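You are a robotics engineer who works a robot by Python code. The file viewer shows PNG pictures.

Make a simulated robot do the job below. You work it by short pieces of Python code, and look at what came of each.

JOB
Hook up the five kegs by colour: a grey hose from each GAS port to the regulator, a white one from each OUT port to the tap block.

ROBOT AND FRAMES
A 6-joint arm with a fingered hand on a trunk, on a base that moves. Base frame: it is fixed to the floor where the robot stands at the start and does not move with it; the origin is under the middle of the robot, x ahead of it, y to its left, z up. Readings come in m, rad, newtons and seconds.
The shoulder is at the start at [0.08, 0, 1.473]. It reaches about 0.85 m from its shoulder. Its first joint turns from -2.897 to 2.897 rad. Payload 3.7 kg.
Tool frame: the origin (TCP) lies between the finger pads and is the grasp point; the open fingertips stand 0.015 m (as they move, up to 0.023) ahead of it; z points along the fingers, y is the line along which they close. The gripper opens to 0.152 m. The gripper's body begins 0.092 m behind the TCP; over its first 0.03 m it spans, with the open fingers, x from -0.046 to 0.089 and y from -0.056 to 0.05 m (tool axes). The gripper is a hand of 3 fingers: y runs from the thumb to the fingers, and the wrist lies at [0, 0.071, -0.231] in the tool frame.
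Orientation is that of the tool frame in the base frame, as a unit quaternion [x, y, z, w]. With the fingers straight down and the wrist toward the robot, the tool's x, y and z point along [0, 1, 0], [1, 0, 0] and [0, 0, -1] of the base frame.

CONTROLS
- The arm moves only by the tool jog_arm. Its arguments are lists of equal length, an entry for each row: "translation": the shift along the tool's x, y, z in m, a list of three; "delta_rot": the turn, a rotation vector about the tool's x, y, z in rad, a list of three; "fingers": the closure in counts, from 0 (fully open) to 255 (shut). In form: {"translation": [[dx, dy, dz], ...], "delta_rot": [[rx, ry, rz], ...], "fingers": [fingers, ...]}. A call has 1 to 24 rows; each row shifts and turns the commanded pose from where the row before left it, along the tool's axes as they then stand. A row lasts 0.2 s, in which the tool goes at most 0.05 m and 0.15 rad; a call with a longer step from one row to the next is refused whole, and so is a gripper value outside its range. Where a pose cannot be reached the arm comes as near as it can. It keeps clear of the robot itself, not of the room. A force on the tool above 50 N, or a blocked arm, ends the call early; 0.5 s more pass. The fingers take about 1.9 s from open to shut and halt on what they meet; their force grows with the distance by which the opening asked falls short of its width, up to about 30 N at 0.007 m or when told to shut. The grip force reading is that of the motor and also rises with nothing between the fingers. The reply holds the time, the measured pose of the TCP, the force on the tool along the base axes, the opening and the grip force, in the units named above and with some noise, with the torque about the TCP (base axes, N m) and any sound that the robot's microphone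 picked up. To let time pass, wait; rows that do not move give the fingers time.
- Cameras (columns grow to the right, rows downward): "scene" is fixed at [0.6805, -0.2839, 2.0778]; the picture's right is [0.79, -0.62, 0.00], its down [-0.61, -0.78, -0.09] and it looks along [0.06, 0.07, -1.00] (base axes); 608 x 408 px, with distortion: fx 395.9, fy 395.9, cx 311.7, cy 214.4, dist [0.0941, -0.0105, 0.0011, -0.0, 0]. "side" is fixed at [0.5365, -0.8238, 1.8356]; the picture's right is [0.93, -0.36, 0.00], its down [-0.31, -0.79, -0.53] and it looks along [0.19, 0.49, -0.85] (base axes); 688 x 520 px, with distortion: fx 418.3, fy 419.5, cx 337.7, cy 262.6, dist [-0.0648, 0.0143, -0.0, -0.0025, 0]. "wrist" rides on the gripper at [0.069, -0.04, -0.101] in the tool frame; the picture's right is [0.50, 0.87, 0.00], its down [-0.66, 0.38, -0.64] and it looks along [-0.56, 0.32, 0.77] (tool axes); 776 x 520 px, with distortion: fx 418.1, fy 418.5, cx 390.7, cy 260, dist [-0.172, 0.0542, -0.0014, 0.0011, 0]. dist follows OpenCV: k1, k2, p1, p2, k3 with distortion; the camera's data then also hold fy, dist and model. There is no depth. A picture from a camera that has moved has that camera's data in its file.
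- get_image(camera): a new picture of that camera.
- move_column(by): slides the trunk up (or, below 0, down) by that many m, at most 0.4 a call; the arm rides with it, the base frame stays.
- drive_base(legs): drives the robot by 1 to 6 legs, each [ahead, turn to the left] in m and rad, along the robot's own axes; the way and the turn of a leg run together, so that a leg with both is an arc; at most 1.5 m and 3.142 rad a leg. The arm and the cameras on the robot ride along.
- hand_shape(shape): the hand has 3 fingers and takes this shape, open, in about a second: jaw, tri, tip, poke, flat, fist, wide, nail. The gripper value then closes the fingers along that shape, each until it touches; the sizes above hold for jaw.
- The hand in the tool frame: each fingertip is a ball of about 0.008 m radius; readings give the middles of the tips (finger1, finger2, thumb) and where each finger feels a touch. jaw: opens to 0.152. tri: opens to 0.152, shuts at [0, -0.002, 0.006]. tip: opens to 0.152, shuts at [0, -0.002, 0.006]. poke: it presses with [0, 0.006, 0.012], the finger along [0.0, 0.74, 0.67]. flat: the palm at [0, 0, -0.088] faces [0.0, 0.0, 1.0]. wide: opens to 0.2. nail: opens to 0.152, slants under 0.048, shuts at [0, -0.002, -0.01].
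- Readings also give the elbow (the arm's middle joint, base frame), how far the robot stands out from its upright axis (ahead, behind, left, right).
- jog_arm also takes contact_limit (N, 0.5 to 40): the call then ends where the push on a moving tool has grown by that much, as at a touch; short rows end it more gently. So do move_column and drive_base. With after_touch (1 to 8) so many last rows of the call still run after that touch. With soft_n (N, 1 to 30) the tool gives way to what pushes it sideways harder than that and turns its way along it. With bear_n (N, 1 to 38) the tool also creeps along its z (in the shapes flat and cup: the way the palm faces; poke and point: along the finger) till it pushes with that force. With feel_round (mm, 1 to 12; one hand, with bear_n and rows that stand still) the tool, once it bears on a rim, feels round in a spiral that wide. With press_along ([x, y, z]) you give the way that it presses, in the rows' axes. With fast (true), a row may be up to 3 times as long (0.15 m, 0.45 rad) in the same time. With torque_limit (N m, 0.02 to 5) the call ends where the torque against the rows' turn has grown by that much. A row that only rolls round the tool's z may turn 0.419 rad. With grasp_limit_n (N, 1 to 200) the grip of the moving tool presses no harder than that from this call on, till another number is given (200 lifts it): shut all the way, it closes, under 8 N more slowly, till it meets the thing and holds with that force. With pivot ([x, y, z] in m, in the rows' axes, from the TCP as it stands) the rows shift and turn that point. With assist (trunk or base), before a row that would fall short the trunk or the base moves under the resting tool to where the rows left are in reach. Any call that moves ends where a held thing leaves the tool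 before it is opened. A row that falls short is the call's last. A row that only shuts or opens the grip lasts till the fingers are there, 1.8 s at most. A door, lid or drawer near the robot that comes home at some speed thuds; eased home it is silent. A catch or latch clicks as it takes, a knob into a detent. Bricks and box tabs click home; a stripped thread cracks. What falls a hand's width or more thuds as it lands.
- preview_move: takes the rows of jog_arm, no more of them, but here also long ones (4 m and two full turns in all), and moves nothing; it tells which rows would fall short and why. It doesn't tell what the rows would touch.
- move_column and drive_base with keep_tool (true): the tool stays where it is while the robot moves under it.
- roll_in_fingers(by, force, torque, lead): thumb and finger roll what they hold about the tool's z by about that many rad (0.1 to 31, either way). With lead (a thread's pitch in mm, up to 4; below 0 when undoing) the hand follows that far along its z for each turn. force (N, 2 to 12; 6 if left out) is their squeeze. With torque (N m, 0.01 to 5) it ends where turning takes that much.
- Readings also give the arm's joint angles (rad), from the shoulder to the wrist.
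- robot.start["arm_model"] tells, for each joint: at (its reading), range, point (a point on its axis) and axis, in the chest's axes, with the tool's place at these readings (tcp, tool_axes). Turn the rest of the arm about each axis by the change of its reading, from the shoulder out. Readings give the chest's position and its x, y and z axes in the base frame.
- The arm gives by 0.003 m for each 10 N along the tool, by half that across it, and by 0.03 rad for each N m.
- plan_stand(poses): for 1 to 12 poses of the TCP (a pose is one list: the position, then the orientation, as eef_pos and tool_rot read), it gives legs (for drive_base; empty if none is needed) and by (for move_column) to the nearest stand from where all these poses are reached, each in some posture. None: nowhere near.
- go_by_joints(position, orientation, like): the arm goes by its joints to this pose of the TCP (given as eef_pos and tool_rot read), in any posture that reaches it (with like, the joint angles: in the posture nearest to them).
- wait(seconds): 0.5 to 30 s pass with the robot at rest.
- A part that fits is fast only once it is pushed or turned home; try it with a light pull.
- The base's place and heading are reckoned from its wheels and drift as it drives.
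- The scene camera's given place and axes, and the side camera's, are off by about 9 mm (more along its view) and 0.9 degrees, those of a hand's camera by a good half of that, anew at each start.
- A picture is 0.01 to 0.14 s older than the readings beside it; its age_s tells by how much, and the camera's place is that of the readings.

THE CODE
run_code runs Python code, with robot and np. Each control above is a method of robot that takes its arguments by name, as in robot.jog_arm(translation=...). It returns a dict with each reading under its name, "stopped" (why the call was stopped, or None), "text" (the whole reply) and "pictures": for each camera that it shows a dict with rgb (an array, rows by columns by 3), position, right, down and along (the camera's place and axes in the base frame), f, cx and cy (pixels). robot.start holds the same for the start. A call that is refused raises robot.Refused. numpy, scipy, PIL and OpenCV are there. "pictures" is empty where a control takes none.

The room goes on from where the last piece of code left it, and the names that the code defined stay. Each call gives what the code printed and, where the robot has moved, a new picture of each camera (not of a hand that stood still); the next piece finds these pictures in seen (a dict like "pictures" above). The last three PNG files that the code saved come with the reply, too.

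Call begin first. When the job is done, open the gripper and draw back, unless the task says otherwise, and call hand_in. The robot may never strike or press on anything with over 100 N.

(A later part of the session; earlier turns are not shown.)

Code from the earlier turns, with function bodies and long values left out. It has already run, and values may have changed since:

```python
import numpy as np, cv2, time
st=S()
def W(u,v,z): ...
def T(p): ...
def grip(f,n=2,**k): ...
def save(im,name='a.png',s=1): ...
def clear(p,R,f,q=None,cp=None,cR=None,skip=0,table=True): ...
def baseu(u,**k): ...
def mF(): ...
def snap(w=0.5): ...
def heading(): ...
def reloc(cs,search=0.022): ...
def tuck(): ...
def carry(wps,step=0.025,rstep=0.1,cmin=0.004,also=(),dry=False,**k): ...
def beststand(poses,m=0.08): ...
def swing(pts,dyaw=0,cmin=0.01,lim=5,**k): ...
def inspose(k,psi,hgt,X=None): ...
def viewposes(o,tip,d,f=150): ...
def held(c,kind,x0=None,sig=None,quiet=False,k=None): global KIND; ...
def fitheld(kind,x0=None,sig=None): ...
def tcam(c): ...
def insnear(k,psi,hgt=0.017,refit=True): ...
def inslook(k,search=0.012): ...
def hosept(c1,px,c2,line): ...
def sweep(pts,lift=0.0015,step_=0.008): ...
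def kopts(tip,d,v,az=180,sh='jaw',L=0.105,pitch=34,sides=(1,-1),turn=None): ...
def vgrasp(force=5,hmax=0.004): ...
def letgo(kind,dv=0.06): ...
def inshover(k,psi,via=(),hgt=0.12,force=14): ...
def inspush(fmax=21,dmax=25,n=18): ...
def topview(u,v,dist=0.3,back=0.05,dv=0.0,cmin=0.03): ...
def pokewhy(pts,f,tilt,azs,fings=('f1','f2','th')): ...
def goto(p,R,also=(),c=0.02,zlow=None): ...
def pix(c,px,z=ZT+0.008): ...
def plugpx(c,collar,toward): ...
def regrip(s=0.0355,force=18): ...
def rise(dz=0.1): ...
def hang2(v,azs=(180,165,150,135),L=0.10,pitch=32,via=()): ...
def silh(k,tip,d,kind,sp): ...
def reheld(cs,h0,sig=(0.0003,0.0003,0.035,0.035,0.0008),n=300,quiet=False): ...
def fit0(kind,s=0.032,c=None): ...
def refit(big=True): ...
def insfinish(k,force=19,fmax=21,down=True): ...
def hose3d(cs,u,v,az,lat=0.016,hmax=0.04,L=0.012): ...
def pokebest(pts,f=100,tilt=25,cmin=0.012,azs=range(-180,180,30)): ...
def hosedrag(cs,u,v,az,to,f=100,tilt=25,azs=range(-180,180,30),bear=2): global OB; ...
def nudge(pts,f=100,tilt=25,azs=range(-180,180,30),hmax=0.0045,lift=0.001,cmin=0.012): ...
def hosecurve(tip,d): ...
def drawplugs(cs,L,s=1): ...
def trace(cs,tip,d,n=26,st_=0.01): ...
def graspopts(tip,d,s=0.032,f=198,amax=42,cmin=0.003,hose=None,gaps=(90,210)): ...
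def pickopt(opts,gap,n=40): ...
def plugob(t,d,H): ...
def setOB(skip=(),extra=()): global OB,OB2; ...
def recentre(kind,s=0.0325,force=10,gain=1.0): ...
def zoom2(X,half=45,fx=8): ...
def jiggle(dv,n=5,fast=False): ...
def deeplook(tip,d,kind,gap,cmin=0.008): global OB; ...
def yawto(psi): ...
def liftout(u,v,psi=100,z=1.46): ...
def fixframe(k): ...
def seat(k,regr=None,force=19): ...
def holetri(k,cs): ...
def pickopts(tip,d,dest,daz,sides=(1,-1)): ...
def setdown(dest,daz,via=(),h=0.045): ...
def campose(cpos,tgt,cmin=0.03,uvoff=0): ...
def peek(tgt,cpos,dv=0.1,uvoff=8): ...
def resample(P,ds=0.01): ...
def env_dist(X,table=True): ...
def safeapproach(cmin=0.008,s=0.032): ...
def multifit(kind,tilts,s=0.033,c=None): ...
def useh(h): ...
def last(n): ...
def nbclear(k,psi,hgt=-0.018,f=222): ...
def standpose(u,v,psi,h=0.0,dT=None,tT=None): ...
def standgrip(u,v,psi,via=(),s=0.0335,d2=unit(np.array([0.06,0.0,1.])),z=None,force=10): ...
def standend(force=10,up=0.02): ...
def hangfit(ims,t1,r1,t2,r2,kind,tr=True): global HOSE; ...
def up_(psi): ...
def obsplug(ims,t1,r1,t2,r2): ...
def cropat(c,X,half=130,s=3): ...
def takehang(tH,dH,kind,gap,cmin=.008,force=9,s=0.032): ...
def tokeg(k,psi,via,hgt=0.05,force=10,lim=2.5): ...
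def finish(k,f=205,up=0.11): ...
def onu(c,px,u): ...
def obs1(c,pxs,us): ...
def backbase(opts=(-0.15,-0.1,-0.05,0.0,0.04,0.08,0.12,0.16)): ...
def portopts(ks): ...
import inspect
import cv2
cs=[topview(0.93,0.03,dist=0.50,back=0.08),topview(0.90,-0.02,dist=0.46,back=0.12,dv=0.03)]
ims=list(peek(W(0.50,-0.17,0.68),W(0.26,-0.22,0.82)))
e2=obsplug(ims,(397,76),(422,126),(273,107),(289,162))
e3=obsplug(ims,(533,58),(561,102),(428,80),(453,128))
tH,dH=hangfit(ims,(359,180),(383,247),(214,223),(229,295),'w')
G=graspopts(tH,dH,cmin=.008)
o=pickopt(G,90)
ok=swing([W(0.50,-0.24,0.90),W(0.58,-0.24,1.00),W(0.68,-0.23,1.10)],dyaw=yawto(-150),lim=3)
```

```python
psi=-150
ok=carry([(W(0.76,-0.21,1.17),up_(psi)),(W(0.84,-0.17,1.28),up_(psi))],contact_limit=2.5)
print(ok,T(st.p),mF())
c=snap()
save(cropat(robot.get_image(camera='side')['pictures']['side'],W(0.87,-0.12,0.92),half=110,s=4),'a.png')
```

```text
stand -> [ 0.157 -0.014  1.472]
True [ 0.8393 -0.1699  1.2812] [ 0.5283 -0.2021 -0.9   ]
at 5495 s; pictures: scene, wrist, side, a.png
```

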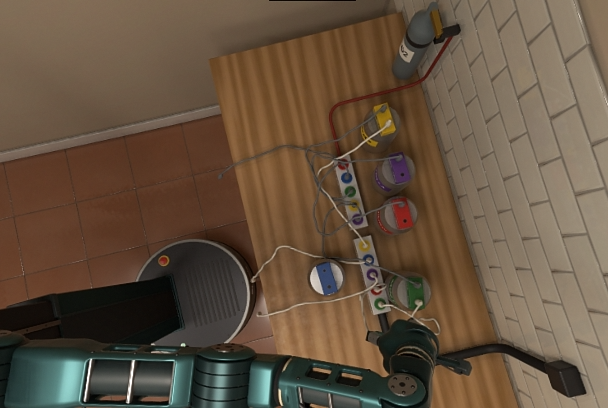

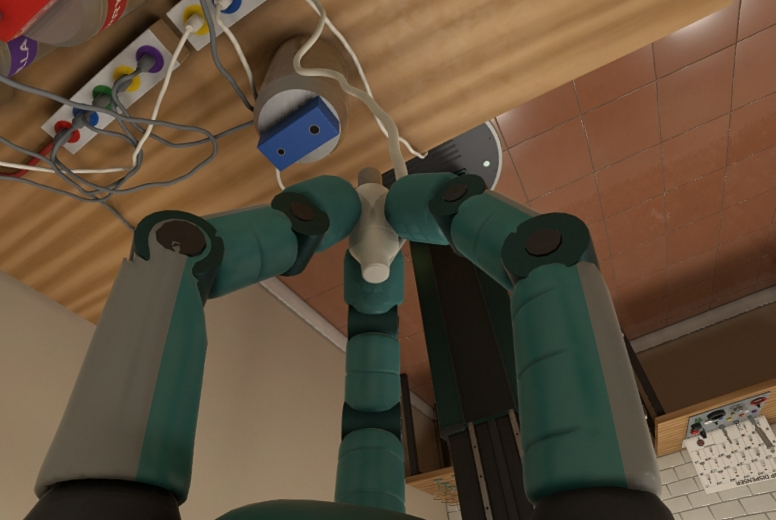

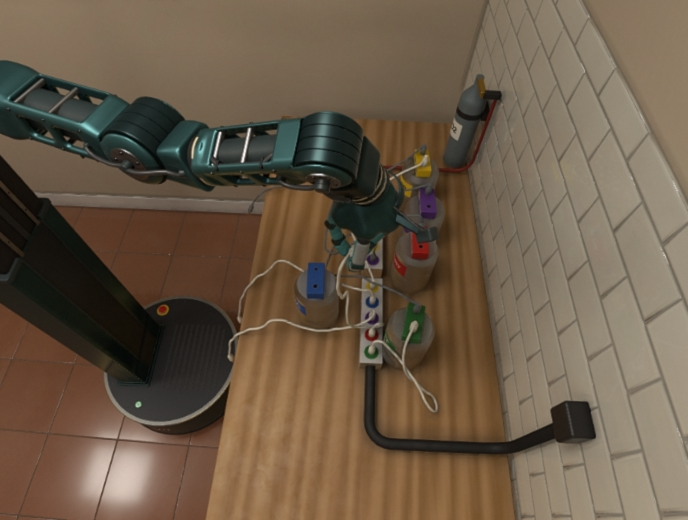

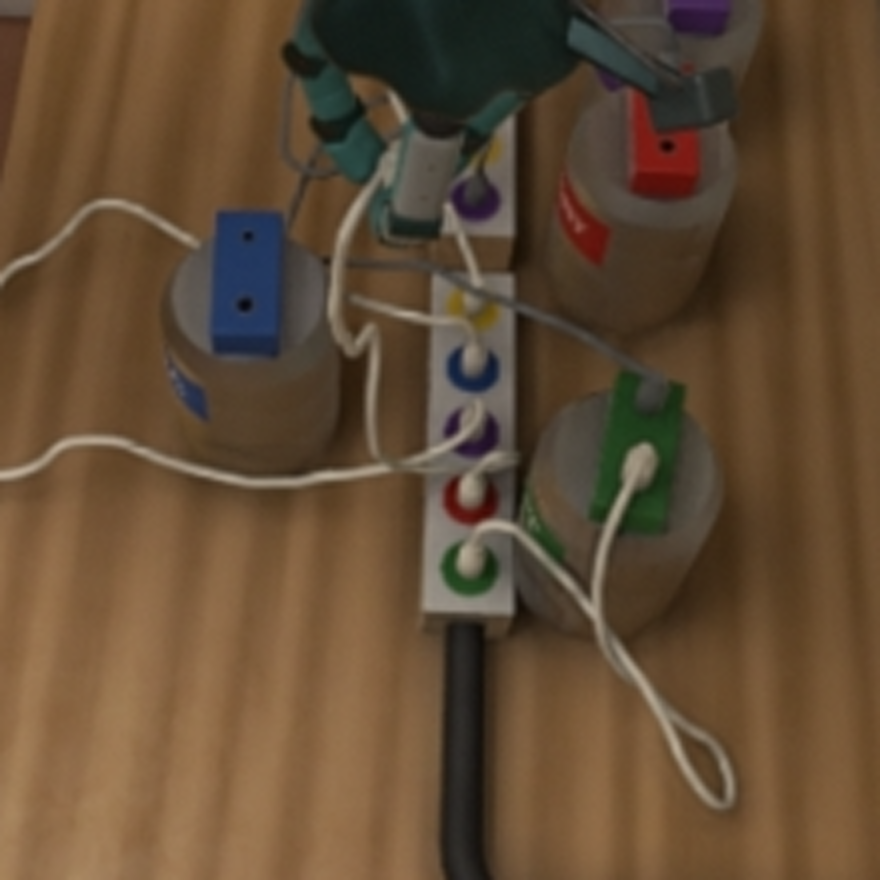

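```python
im=tokeg('R2',psi,[(W(0.93,-0.06,1.27),up_(psi)),(W(1.0,0.02,1.20),up_(psi)),(W(1.006,0.05,1.10),up_(psi))])
```

```text
stand -> [ 0.198 -0.012  1.471]
  stand -> [ 0.28  -0.011  1.472]
  stand -> [ 0.357 -0.01   1.472]
carried True pull [-0.4 -0.2  0.1] [1.007 0.057 1.064]
  f 255 r [14.1 13.8 13.4] z [4.9 6.2 6. ] open 0.0121 gf 9.2 touch [[0.0072, 0.0035, 0.0052], [-0.0065, 0.0025, 0.0061], [-0.0009, -0.008, 0.0062]] F [-0.  -0.1 -0.3]
reheld: sc 56.1 rms 0.53 n 117 pin 31 centre -0.0 -0.3 tilt 2.6 -4.0 s 33.0 moved [-0.  0. -0.]
reheld: sc 55.9 rms 0.57 n 119 pin 33 centre -0.0 -0.4 tilt 2.4 -3.9 s 33.0 moved [-0.1 -0.  -0. ]
hole q 0.77 off nominal [ 3.6 -3.2  0. ] tip-hole [-4.2  3.2 27.8]
reheld: sc 56.4 rms 0.52 n 121 pin 31 centre 0.1 -0.5 tilt 2.0 -3.7 s 32.7 moved [-0.1  0.  -0.2]
hole q 0.76 off nominal [ 3.6 -2.8  0. ] tip-hole [ 0.   0.6 18. ]
at 5525 s; pictures: scene, wrist, side
```

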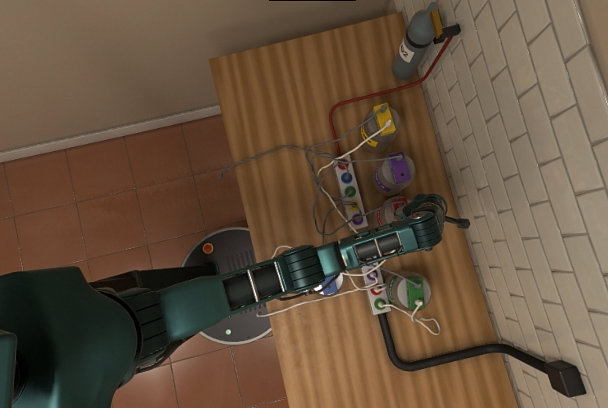

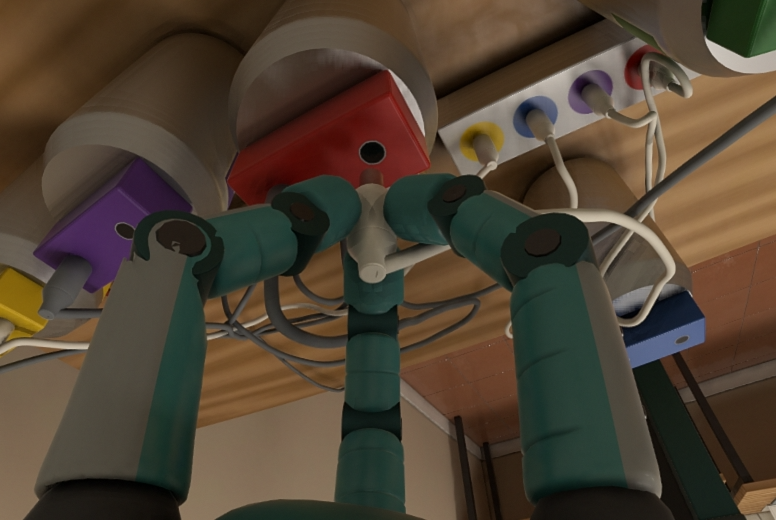

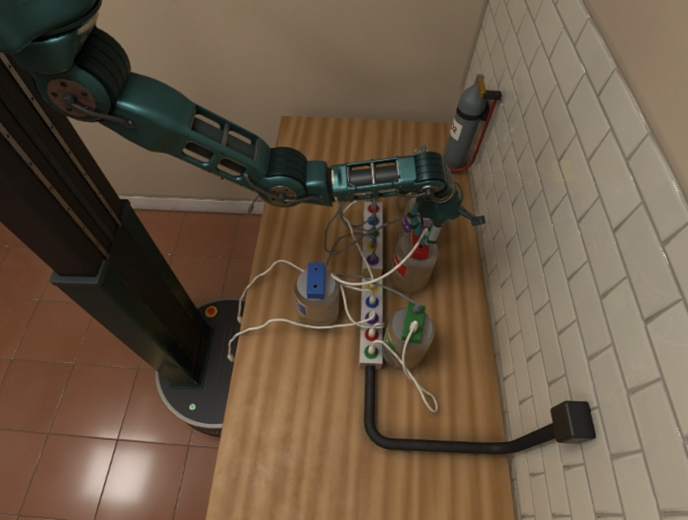

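```python
finish('R2',f=212)
```

```text
left [-0.8  1.2  0.7]
STOPPED: stopped in row 6: the force on the tool changed by as much as was asked; th
tip-hole [ 1.2 -1.1 -2.2] F [0.1 0.2 0.5] touch [[7.3, 3.5, 6.0], [-6.7, 2.8, 6.1], [-1.0, -7.2, 6.3]]
3.7:2(0) 5.8:1(1) 5.6:3(1) 6.1:3(1) 8.0:4(0) 10.8:4(1)
tip-hole [  0.2  -0.8 -10.5] F [-0.1  0.4  3.1] touch [[7.2, 4.5, 5.2], [-7.0, 2.8, 6.8], [-1.3, -8.1, 5.7]]
  >> heard: snap
11.5:4(1) 12.0:5(2) 12.1:7(1) 12.5:8(2) 12.9:10(2) 13.4:11(2) 14.9:13(2) 15.4:15(2) 19.1:11(2) 19.3:12(2) 19.6:15(2)
tip-hole [  0.2  -0.1 -19. ] F [-2.2 -0.1 14.9] touch [[6.0, 4.3, 4.5], [-6.7, 4.0, 5.2], [-1.0, -8.6, 5.7]]
seated True
  unload depth 18.5 F [ 0.2 -0.   0.8]
  unload depth 18.2 F [ 0.4  0.9 -2.5]
  unload depth 18.4 F [-0.5  0.1 -0.3]
pull test ok ['G1', 'G2', 'P1', 'R1', 'R2', 'Rblue', 'Rgreen', 'Rpurple', 'Rred', 'Ryellow', 'Tblue', 'Tgreen', 'Tpurple', 'Tred', 'Tyellow', 'Y1', 'Y2']
at 5570 s; pictures: scene, wrist, side
```

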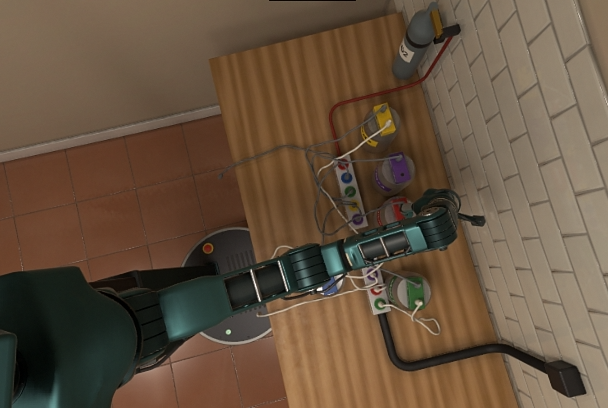

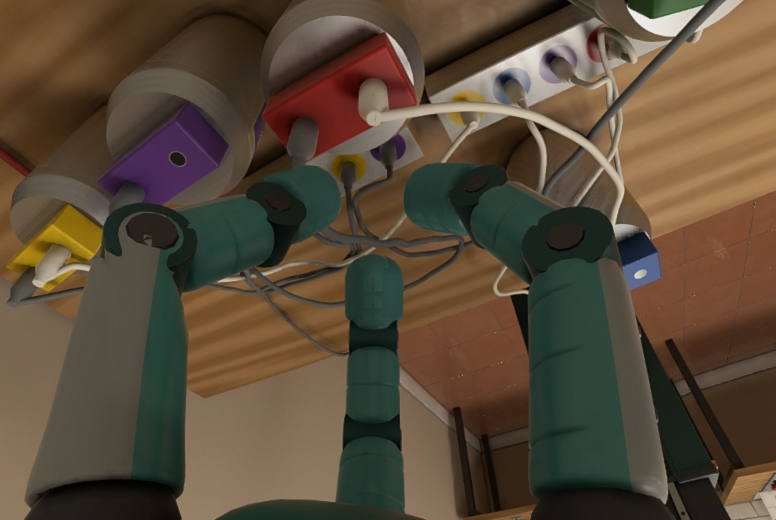

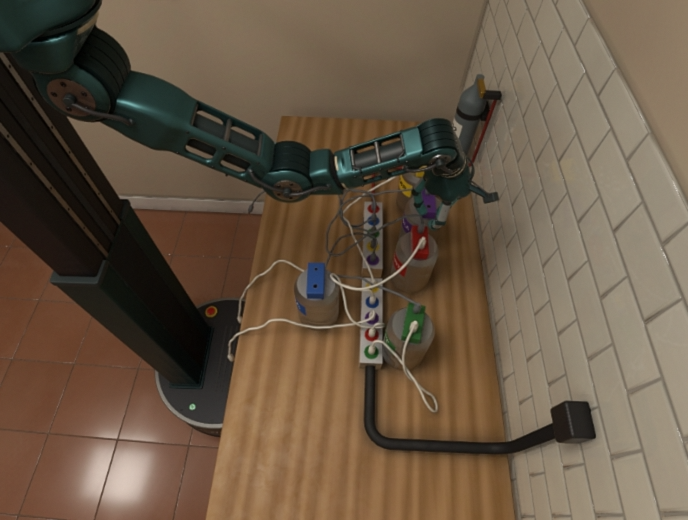

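```python
rise(0.06);grip(0,3)
cs=[topview(0.93,0.03,dist=0.50,back=0.08),topview(0.88,-0.04,dist=0.46,back=0.12,dv=-0.10)]
reloc(cs,search=0.03)
save(cv2.resize(cs[0]['rgb'],None,fx=2,fy=2,interpolation=cv2.INTER_CUBIC),'a.png')
save(cv2.resize(cs[1]['rgb'],None,fx=2,fy=2,interpolation=cv2.INTER_CUBIC),'b.png')
```

```text
reloc n 4 of 4 shift [ 1.3 -0.2  0. ] turn 0.13 deg res 0.2
at 5581 s; pictures: scene, wrist, side, a.png, b.png
```

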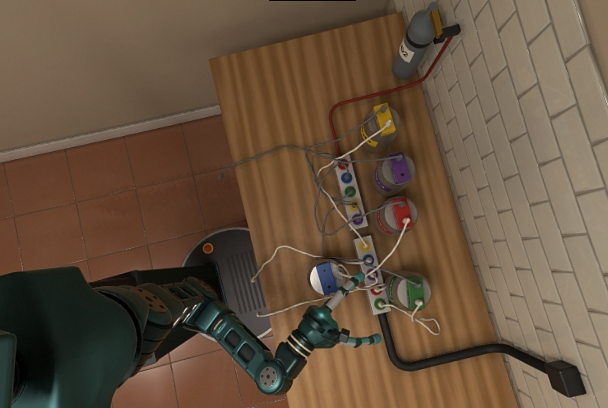

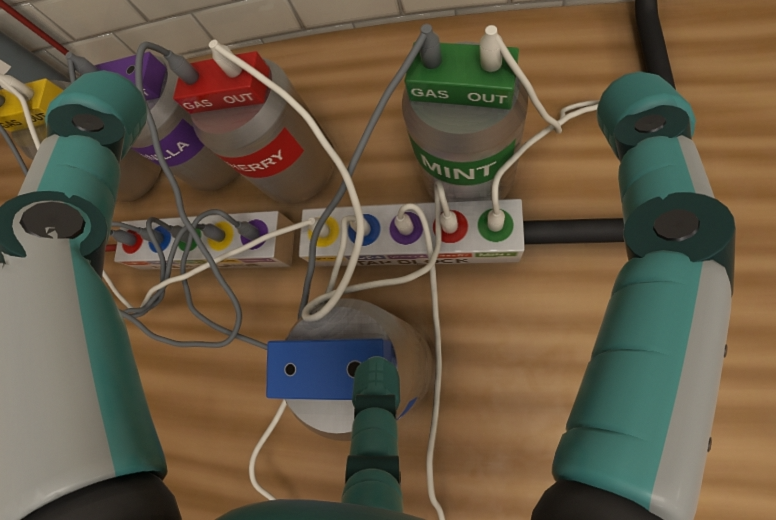

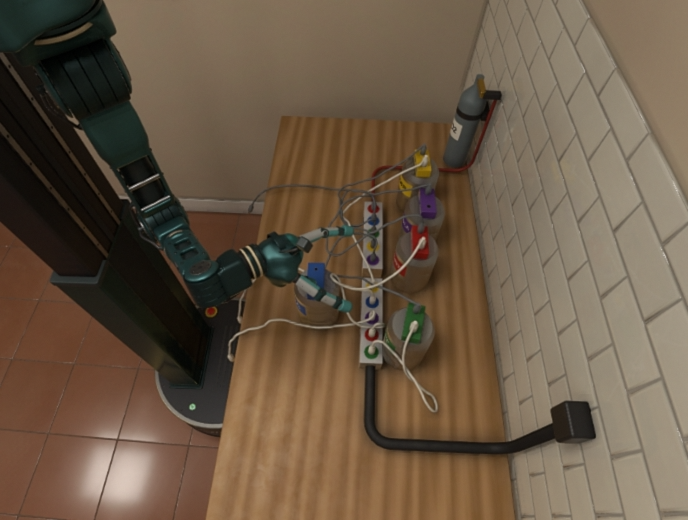

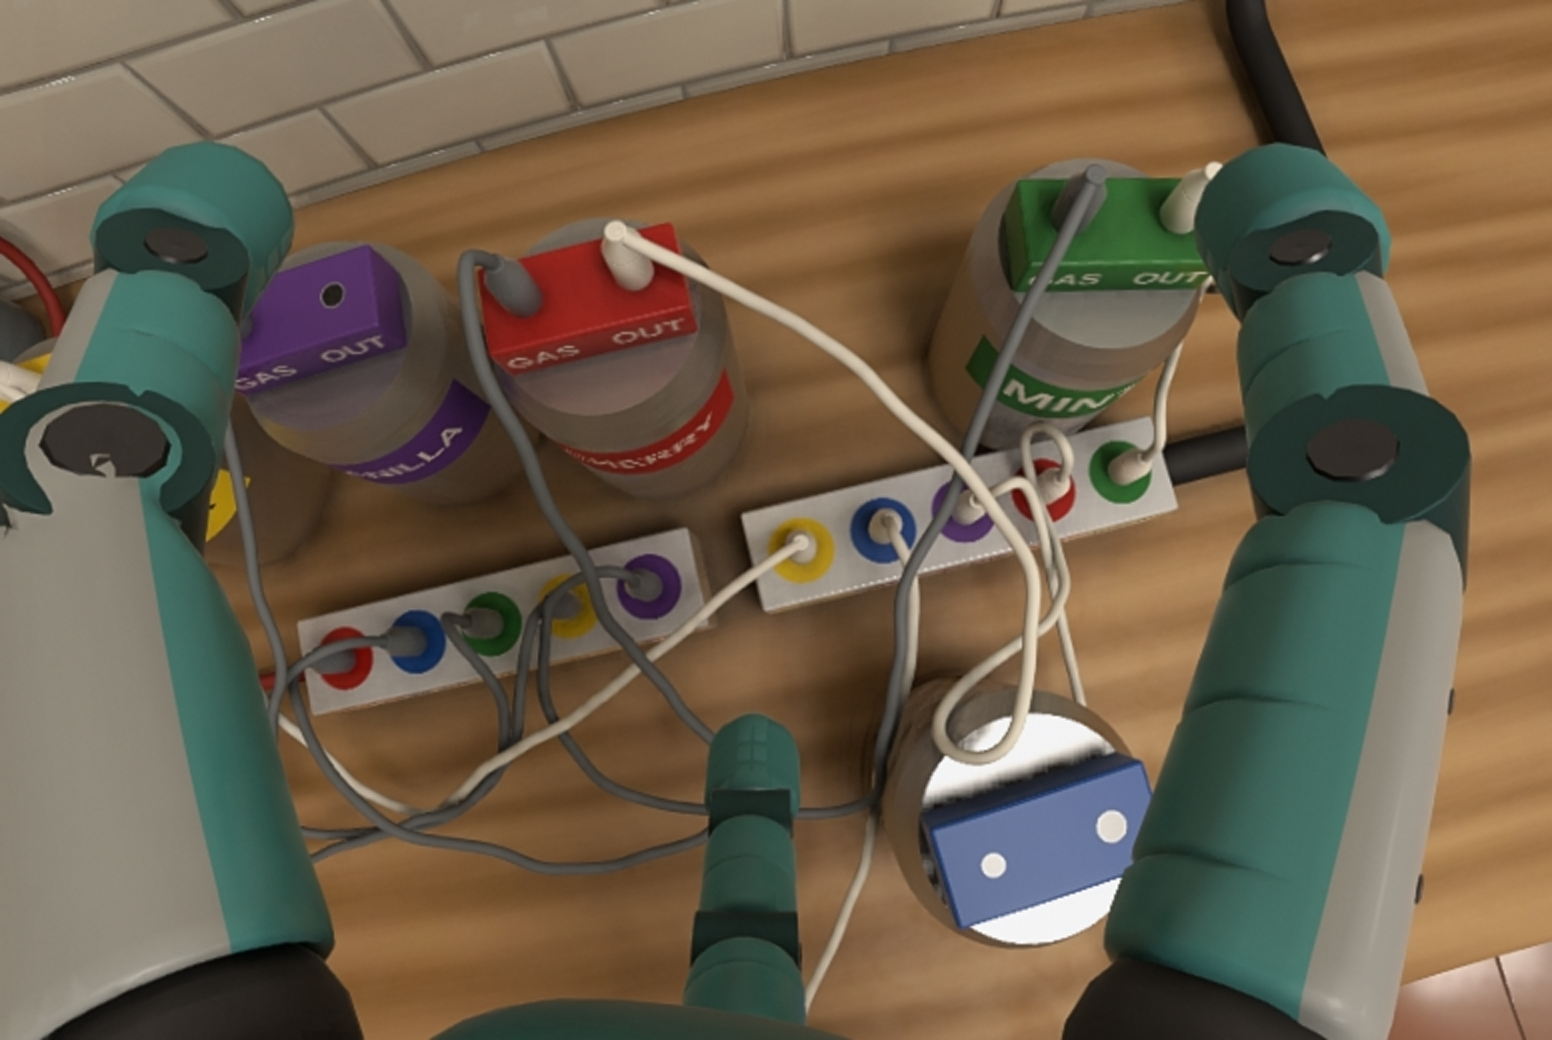

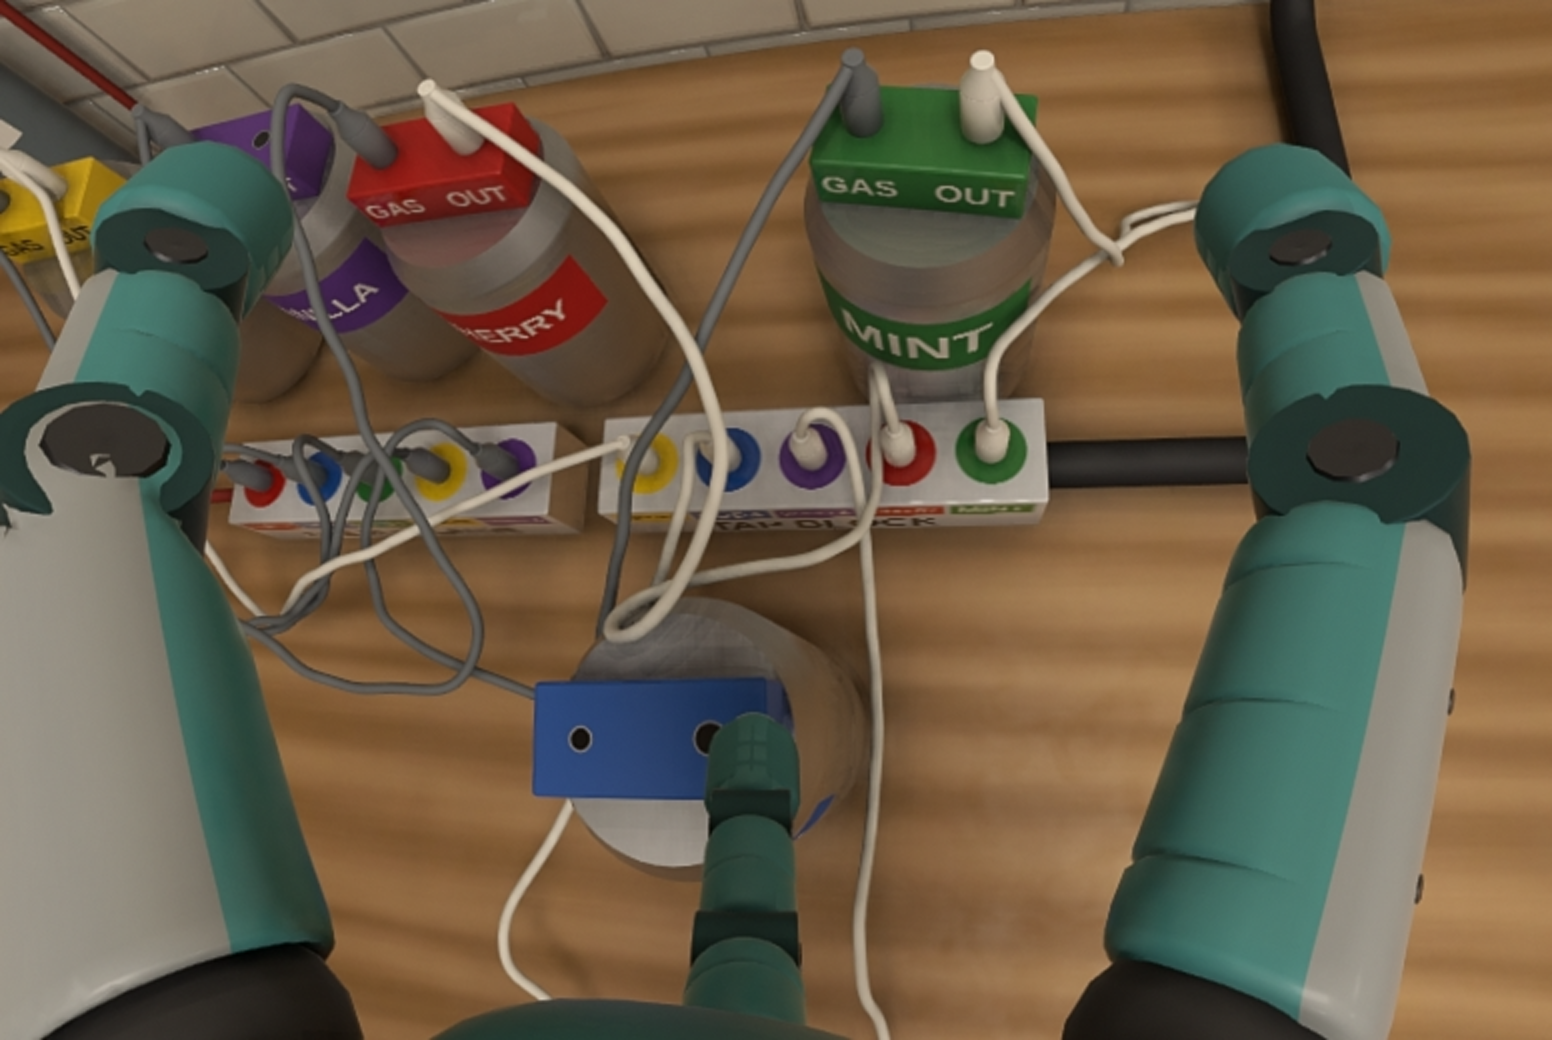

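```python
rise(0.05);tuck();baseu(0.0)
ims=list(peek(W(0.50,-0.12,0.63),W(0.26,-0.17,0.78)))
save(np.hstack([c['rgb'] for c in ims]),'a.png')
```

```text
at 5597 s; pictures: scene, wrist, side, a.png
```

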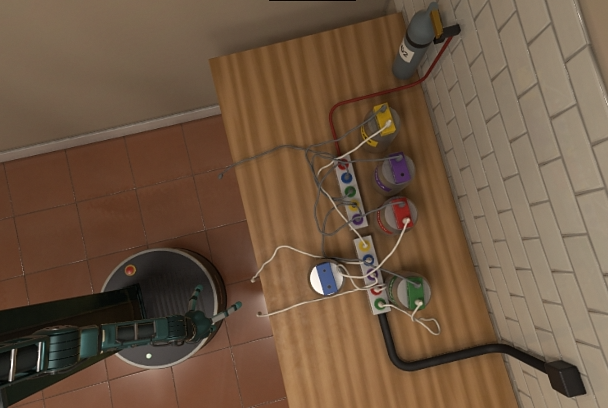

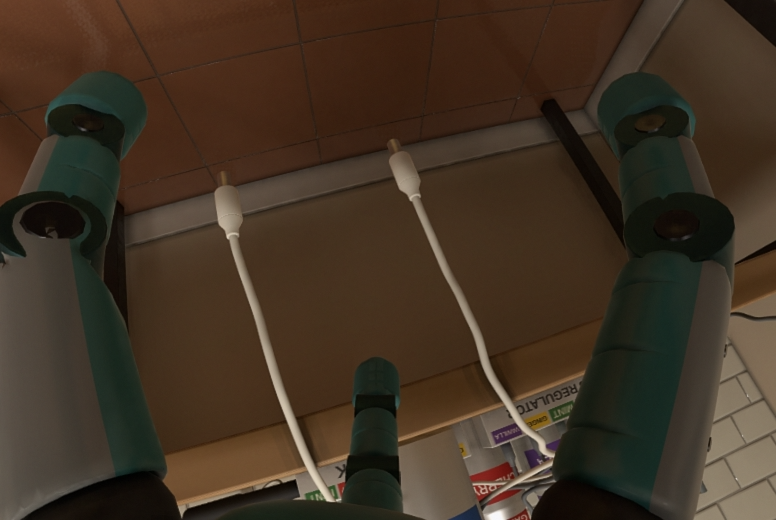

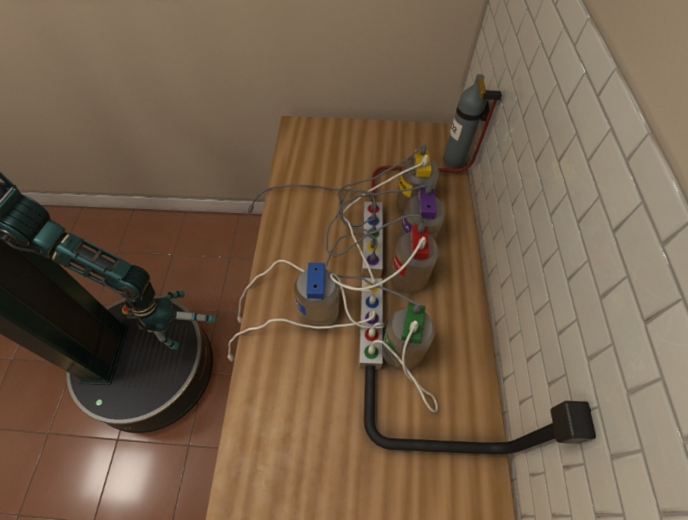

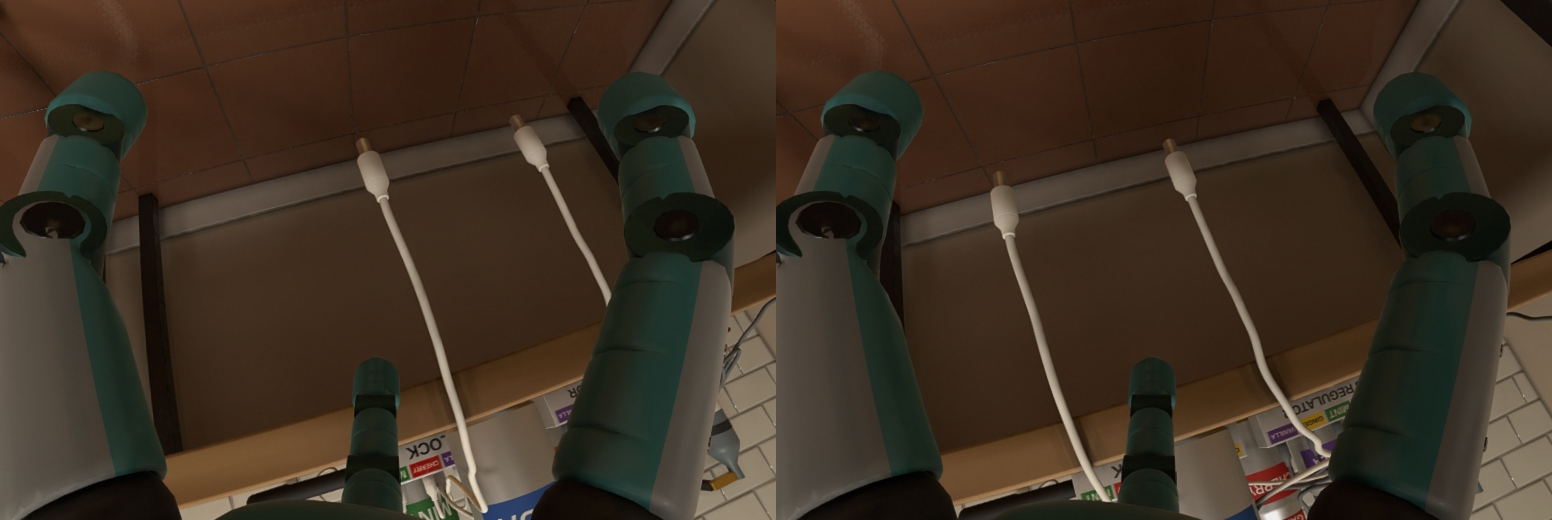

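```python
e3=obsplug(ims,(514,116),(545,169),(392,139),(415,198))
TAILS=[0.39]
setOB(extra=[e3])
tH,dH=hangfit(ims,(361,138),(383,199),(222,171),(233,235),'w')
print(T(tH),T(dH))
G=graspopts(tH,dH,cmin=.008);print(len(G));o=pickopt(G,90);o2=pickopt(G,210)
```

```text
obs [ 0.5   -0.002  0.582] [ 0.    0.01 -1.  ] [0.631 0.04  0.767]
tri [ 0.49  -0.126  0.581] 0.0000 0.0005 len 0.052
fit score 0.83 rms 0.16 n 141 tip [ 0.4924 -0.1265  0.5821] az -58.8 el -88.8 moved [ 2.1 -0.7  1.3]
[ 0.4924 -0.1265  0.5821] [ 0.011  -0.0181 -0.9998]
614
gap 90 a 15 ro 0 gapaz 8 clr 38.7 other 64.5 stand [ 0.24 -0.01  1.42] q [ 0.58  0.1   0.6  -0.33 -1.04 -0.48]
gap 210 a 15 ro 0 gapaz 8 clr 40.9 other 64.5 stand [ 0.   -0.01  1.27] q [ 0.22  0.1   1.2  -0.69 -0.6  -1.93]
at 5597 s; pictures: a.png
```

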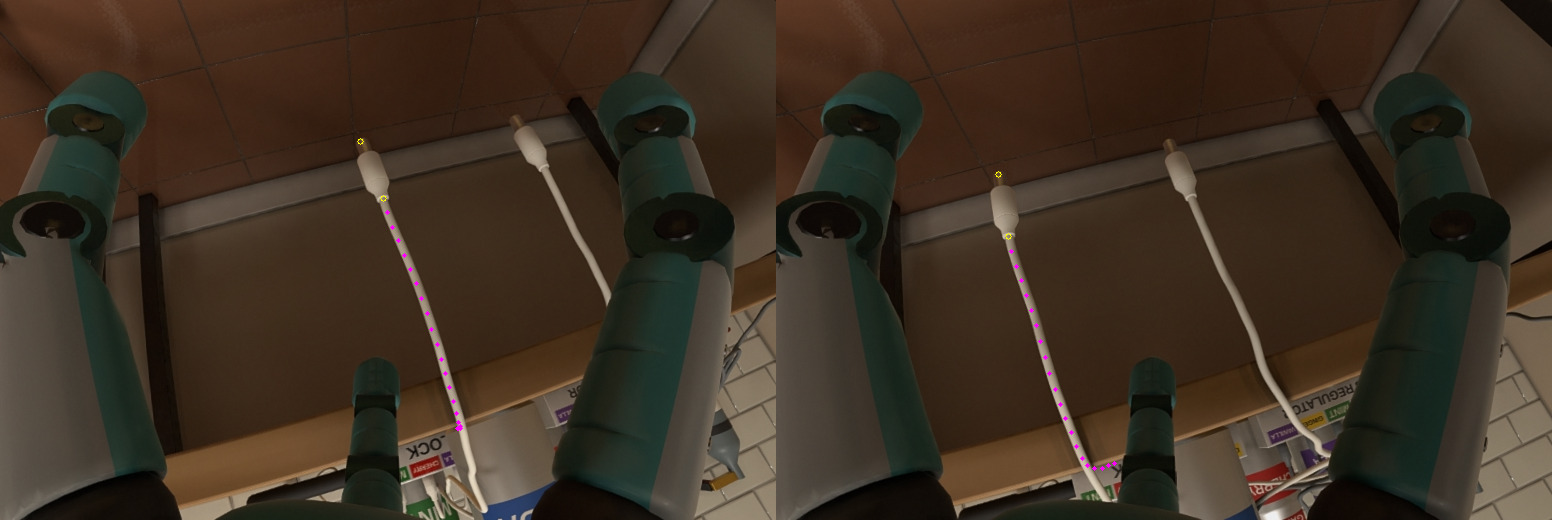

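```python
takehang(tH,dH,'w',90)
```

```text
gap 90 a 15 ro 0 gapaz 8 clr 38.7 other 64.5 stand [ 0.24 -0.01  1.42] q [ 0.58  0.1   0.59 -0.34 -1.04 -0.49]
  stand -> [ 0.277 -0.009  1.42 ]
fit score 0.78 rms 0.25 n 245 tip [ 0.4889 -0.1257  0.5825] az -35.6 el -88.8 moved [-3.5  0.8  0.4]
direct clearance 20.2
a 15 ro 0 clr 43.5
  f 255 r [13.8 14.  14.6] z [6.5 4.8 5.2] open 0.0151 gf 5.0 touch [[0.0074, 0.0056, 0.0049], [-0.0061, 0.005, 0.0055], [0.001, -0.0087, 0.0072]] F [ 0.1 -0.2  0.2]
cage centre [0.8 0.2] R 8.2 gaps [127. 108. 124.] gf 9.0
grasp True
reheld: sc 56.9 rms 0.58 n 131 pin 30 centre 1.4 0.2 tilt 1.1 -17.7 s 30.9 moved [-0.  0.  0.]
  f 255 r [14.3 14.  14.6] z [5.5 4.8 5.2] open 0.0151 gf 8.9 touch [[0.0065, 0.006, 0.0044], [-0.0061, 0.0059, 0.005], [0.0013, -0.0086, 0.0067]] F [ 0.3  0.4 -0.1]
at 5629 s; pictures: scene, wrist, side, b.png
```

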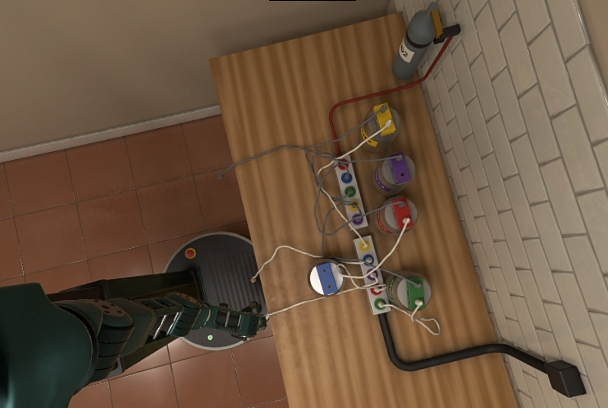

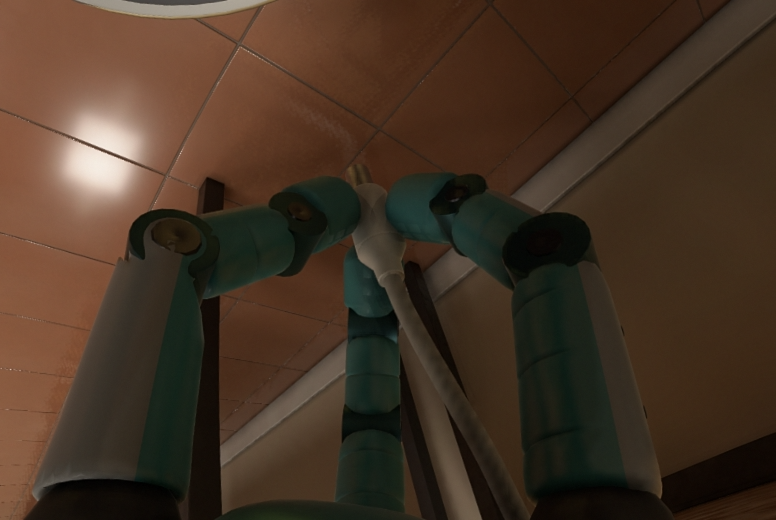

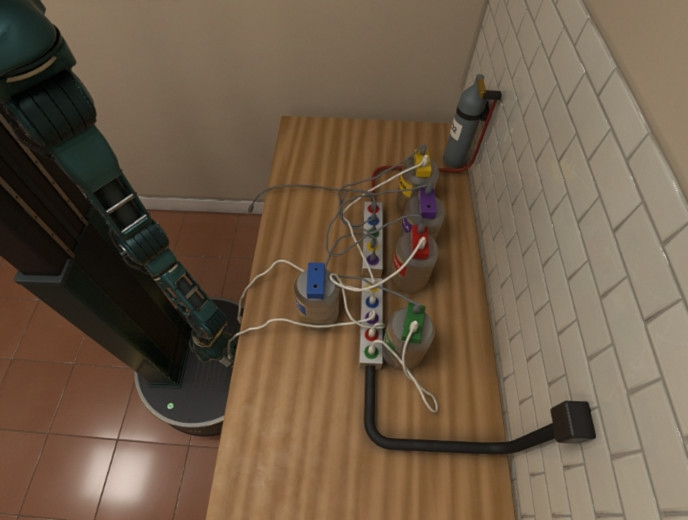

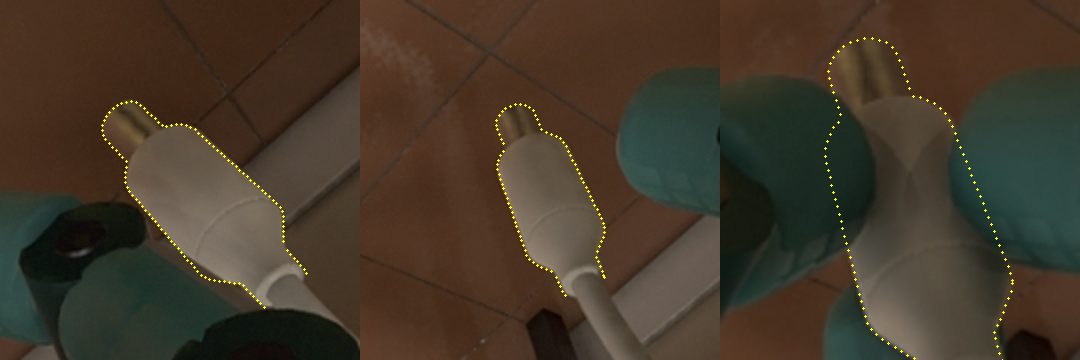

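```python
HOSE=None
TAILS=[0.0,0.39]
ok=carry([(W(0.46,-0.15,0.66),st.R),(W(0.45,-0.18,0.72),st.R),(W(0.45,-0.20,0.82),st.R)])
print(ok,T(st.p),mF(),yawto(-150))
h=refit()
backbase()
```

```text
stand -> [ 0.243 -0.009  1.422]
  stand -> [ 0.242 -0.01   1.472]
True [ 0.4494 -0.2005  0.8193] [-1.3093 -0.2562 -0.6   ] -158
reheld: sc 60.4 rms 0.44 n 130 pin 33 centre 0.5 0.9 tilt 1.6 -18.6 s 31.9 moved [ 0. -0.  0.]
base [ 0.004 -0.013  1.472]
at 5641 s; pictures: scene, wrist, side
```

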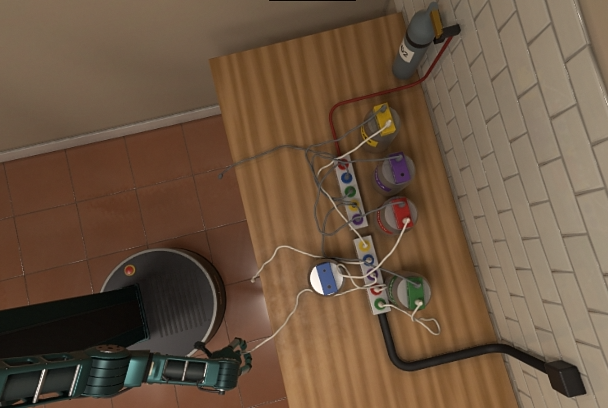

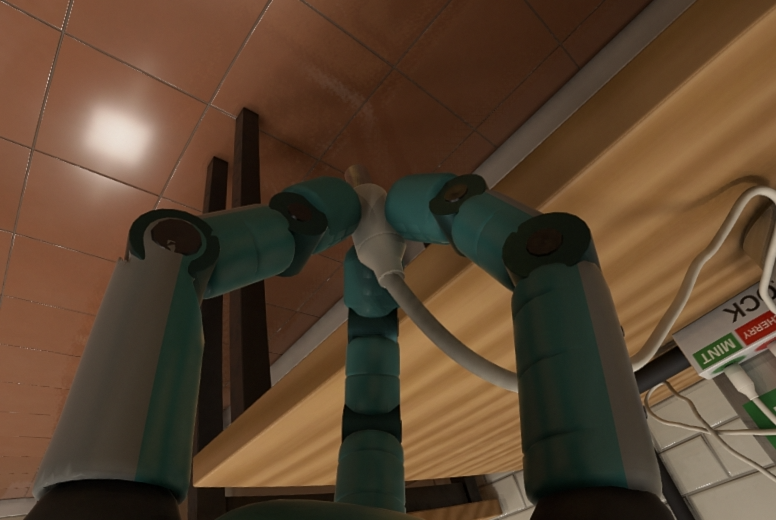

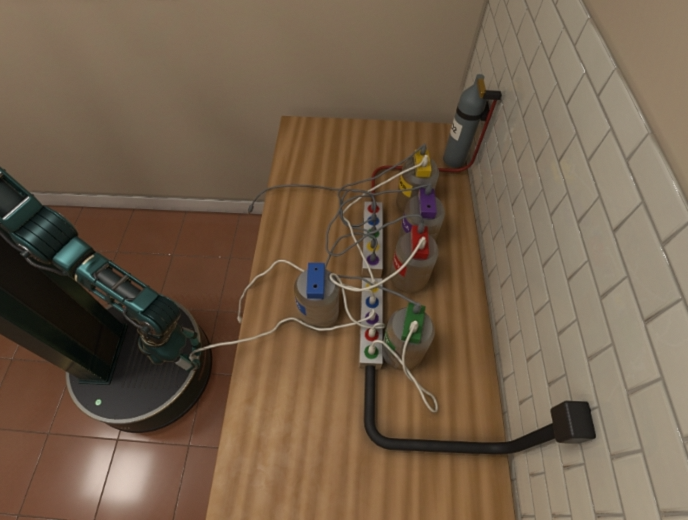

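```python
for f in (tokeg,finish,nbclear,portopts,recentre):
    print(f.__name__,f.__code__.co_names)
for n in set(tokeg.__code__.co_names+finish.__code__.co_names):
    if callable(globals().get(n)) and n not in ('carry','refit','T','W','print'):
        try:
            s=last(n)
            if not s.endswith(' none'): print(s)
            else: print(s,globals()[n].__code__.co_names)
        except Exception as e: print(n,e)
```

```text
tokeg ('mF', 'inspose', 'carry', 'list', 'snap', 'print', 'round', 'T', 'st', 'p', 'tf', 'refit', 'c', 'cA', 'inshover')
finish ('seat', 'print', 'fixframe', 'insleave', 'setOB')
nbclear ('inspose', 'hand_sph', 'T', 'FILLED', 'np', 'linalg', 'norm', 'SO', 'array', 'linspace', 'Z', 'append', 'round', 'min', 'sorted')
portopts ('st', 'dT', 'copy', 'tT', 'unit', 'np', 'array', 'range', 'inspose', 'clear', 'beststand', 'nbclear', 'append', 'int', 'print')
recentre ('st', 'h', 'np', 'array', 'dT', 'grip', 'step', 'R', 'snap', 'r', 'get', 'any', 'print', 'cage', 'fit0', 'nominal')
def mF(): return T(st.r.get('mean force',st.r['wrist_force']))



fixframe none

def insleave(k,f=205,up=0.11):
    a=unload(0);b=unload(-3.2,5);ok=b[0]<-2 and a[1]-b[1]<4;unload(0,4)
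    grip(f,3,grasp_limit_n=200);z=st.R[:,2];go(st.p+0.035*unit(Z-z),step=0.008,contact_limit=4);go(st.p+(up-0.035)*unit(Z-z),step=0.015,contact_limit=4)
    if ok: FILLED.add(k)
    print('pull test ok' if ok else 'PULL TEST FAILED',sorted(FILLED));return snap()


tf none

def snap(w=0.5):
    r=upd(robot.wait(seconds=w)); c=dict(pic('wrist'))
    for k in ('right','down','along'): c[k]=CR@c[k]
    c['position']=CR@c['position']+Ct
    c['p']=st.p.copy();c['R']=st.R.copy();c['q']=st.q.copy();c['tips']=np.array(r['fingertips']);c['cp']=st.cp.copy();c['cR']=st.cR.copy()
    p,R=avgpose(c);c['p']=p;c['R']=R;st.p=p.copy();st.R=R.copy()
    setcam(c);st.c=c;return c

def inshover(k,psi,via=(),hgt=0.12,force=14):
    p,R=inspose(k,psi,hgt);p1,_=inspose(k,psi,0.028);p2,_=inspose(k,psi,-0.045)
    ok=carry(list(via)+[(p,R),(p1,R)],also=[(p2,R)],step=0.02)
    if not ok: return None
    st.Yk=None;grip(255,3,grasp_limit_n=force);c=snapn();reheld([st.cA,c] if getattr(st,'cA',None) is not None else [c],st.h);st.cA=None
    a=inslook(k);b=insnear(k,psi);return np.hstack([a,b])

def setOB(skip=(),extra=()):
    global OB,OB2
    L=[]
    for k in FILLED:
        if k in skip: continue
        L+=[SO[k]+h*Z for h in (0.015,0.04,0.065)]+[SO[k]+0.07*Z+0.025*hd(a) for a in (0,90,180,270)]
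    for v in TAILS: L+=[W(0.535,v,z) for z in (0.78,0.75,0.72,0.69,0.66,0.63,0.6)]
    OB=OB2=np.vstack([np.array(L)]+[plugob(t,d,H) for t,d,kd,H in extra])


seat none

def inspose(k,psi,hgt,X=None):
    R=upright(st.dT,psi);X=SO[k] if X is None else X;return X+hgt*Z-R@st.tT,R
at 5641 s; pictures: none, as the robot has not moved
```

```python
print(st.dT,st.tT)
for psi in list(range(-180,-120,10))+[80,90,100,110,170]:
    ps=[inspose('P2',psi,h_) for h_ in (0.05,0.0,-0.03)]
    b=beststand(ps,0.08)
    print(psi,'nb',nbclear('P2',psi),'clear %.0f'%(1000*clear(*inspose('P2',psi,-0.018),222)[0]),clear(*inspose('P2',psi,-0.018),222)[1:],None if b is None else (round(b[0],2),T(b[1]).round(2)))
```

```text
[ 0.0265 -0.3189  0.9474] [ 0.0013 -0.0093  0.0352]
-180 nb [(np.float64(3.7), 'P1'), (np.float64(34.4), 'R1')] clear -3 ('headP', 14) (np.float64(0.08), array([ 0.47, -0.01,  1.47]))
-170 nb [(np.float64(7.0), 'P1'), (np.float64(37.3), 'R1')] clear -3 ('headP', 14) None
-160 nb [(np.float64(10.8), 'P1'), (np.float64(41.4), 'R1')] clear -3 ('headP', 14) None
-150 nb [(np.float64(15.0), 'P1'), (np.float64(45.9), 'R1')] clear -3 ('headP', 14) None
-140 nb [(np.float64(15.8), 'P1'), (np.float64(50.0), 'R1')] clear -3 ('headP', 14) (np.float64(0.02), array([ 0.47, -0.01,  1.47]))
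-130 nb [(np.float64(9.9), 'P1'), (np.float64(54.1), 'R1')] clear -3 ('headP', 14) (np.float64(0.16), array([ 0.47, -0.01,  1.47]))
80 nb [(np.float64(9.4), 'R1'), (np.float64(19.8), 'P1')] clear -3 ('headP', 14) None
90 nb [(np.float64(16.4), 'R1'), (np.float64(23.0), 'P1')] clear -3 ('headP', 14) (np.float64(-0.03), array([ 0.44, -0.01,  1.47]))
100 nb [(np.float64(20.7), 'P1'), (np.float64(25.9), 'R1')] clear -3 ('headP', 14) (np.float64(0.04), array([ 0.44, -0.01,  1.47]))
110 nb [(np.float64(17.5), 'P1'), (np.float64(36.2), 'R1')] clear -3 ('headP', 14) (np.float64(0.11), array([ 0.44, -0.01,  1.47]))
170 nb [(np.float64(1.8), 'P1'), (np.float64(33.9), 'R1')] clear -3 ('headP', 14) (np.float64(0.16), array([ 0.47, -0.01,  1.47]))
at 5641 s; pictures: none, as the robot has not moved
```

```python
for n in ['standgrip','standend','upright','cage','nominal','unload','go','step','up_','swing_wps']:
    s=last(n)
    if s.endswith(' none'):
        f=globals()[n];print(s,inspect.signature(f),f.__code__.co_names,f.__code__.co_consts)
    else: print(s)
```

```text
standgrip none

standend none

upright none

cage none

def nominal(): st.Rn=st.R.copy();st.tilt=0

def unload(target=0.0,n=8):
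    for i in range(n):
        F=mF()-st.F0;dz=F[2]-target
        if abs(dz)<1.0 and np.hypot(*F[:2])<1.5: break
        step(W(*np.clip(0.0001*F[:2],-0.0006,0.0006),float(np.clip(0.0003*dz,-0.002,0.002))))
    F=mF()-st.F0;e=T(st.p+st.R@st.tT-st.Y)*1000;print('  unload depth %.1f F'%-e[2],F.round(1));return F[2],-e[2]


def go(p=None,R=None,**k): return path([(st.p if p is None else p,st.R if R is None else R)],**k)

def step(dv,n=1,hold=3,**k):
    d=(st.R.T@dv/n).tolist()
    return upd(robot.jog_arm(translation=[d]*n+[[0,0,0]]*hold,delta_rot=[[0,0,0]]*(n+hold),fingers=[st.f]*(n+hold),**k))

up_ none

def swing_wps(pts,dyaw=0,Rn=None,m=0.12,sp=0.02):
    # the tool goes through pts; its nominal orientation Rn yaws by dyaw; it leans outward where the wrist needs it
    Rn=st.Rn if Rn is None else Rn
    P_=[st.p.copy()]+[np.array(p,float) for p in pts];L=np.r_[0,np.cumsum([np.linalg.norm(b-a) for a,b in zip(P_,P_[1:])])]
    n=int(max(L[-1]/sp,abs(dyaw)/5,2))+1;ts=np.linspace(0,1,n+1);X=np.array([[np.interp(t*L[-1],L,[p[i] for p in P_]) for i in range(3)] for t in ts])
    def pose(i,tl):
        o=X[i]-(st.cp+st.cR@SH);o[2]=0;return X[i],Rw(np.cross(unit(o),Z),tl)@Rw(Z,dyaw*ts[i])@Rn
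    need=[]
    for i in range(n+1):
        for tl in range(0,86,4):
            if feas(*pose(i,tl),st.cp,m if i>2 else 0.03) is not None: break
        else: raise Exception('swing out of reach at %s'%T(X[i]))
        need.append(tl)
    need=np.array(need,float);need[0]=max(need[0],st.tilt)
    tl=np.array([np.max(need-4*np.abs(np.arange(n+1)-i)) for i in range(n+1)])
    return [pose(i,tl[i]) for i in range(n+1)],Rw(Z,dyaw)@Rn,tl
at 5641 s; pictures: none, as the robot has not moved
```

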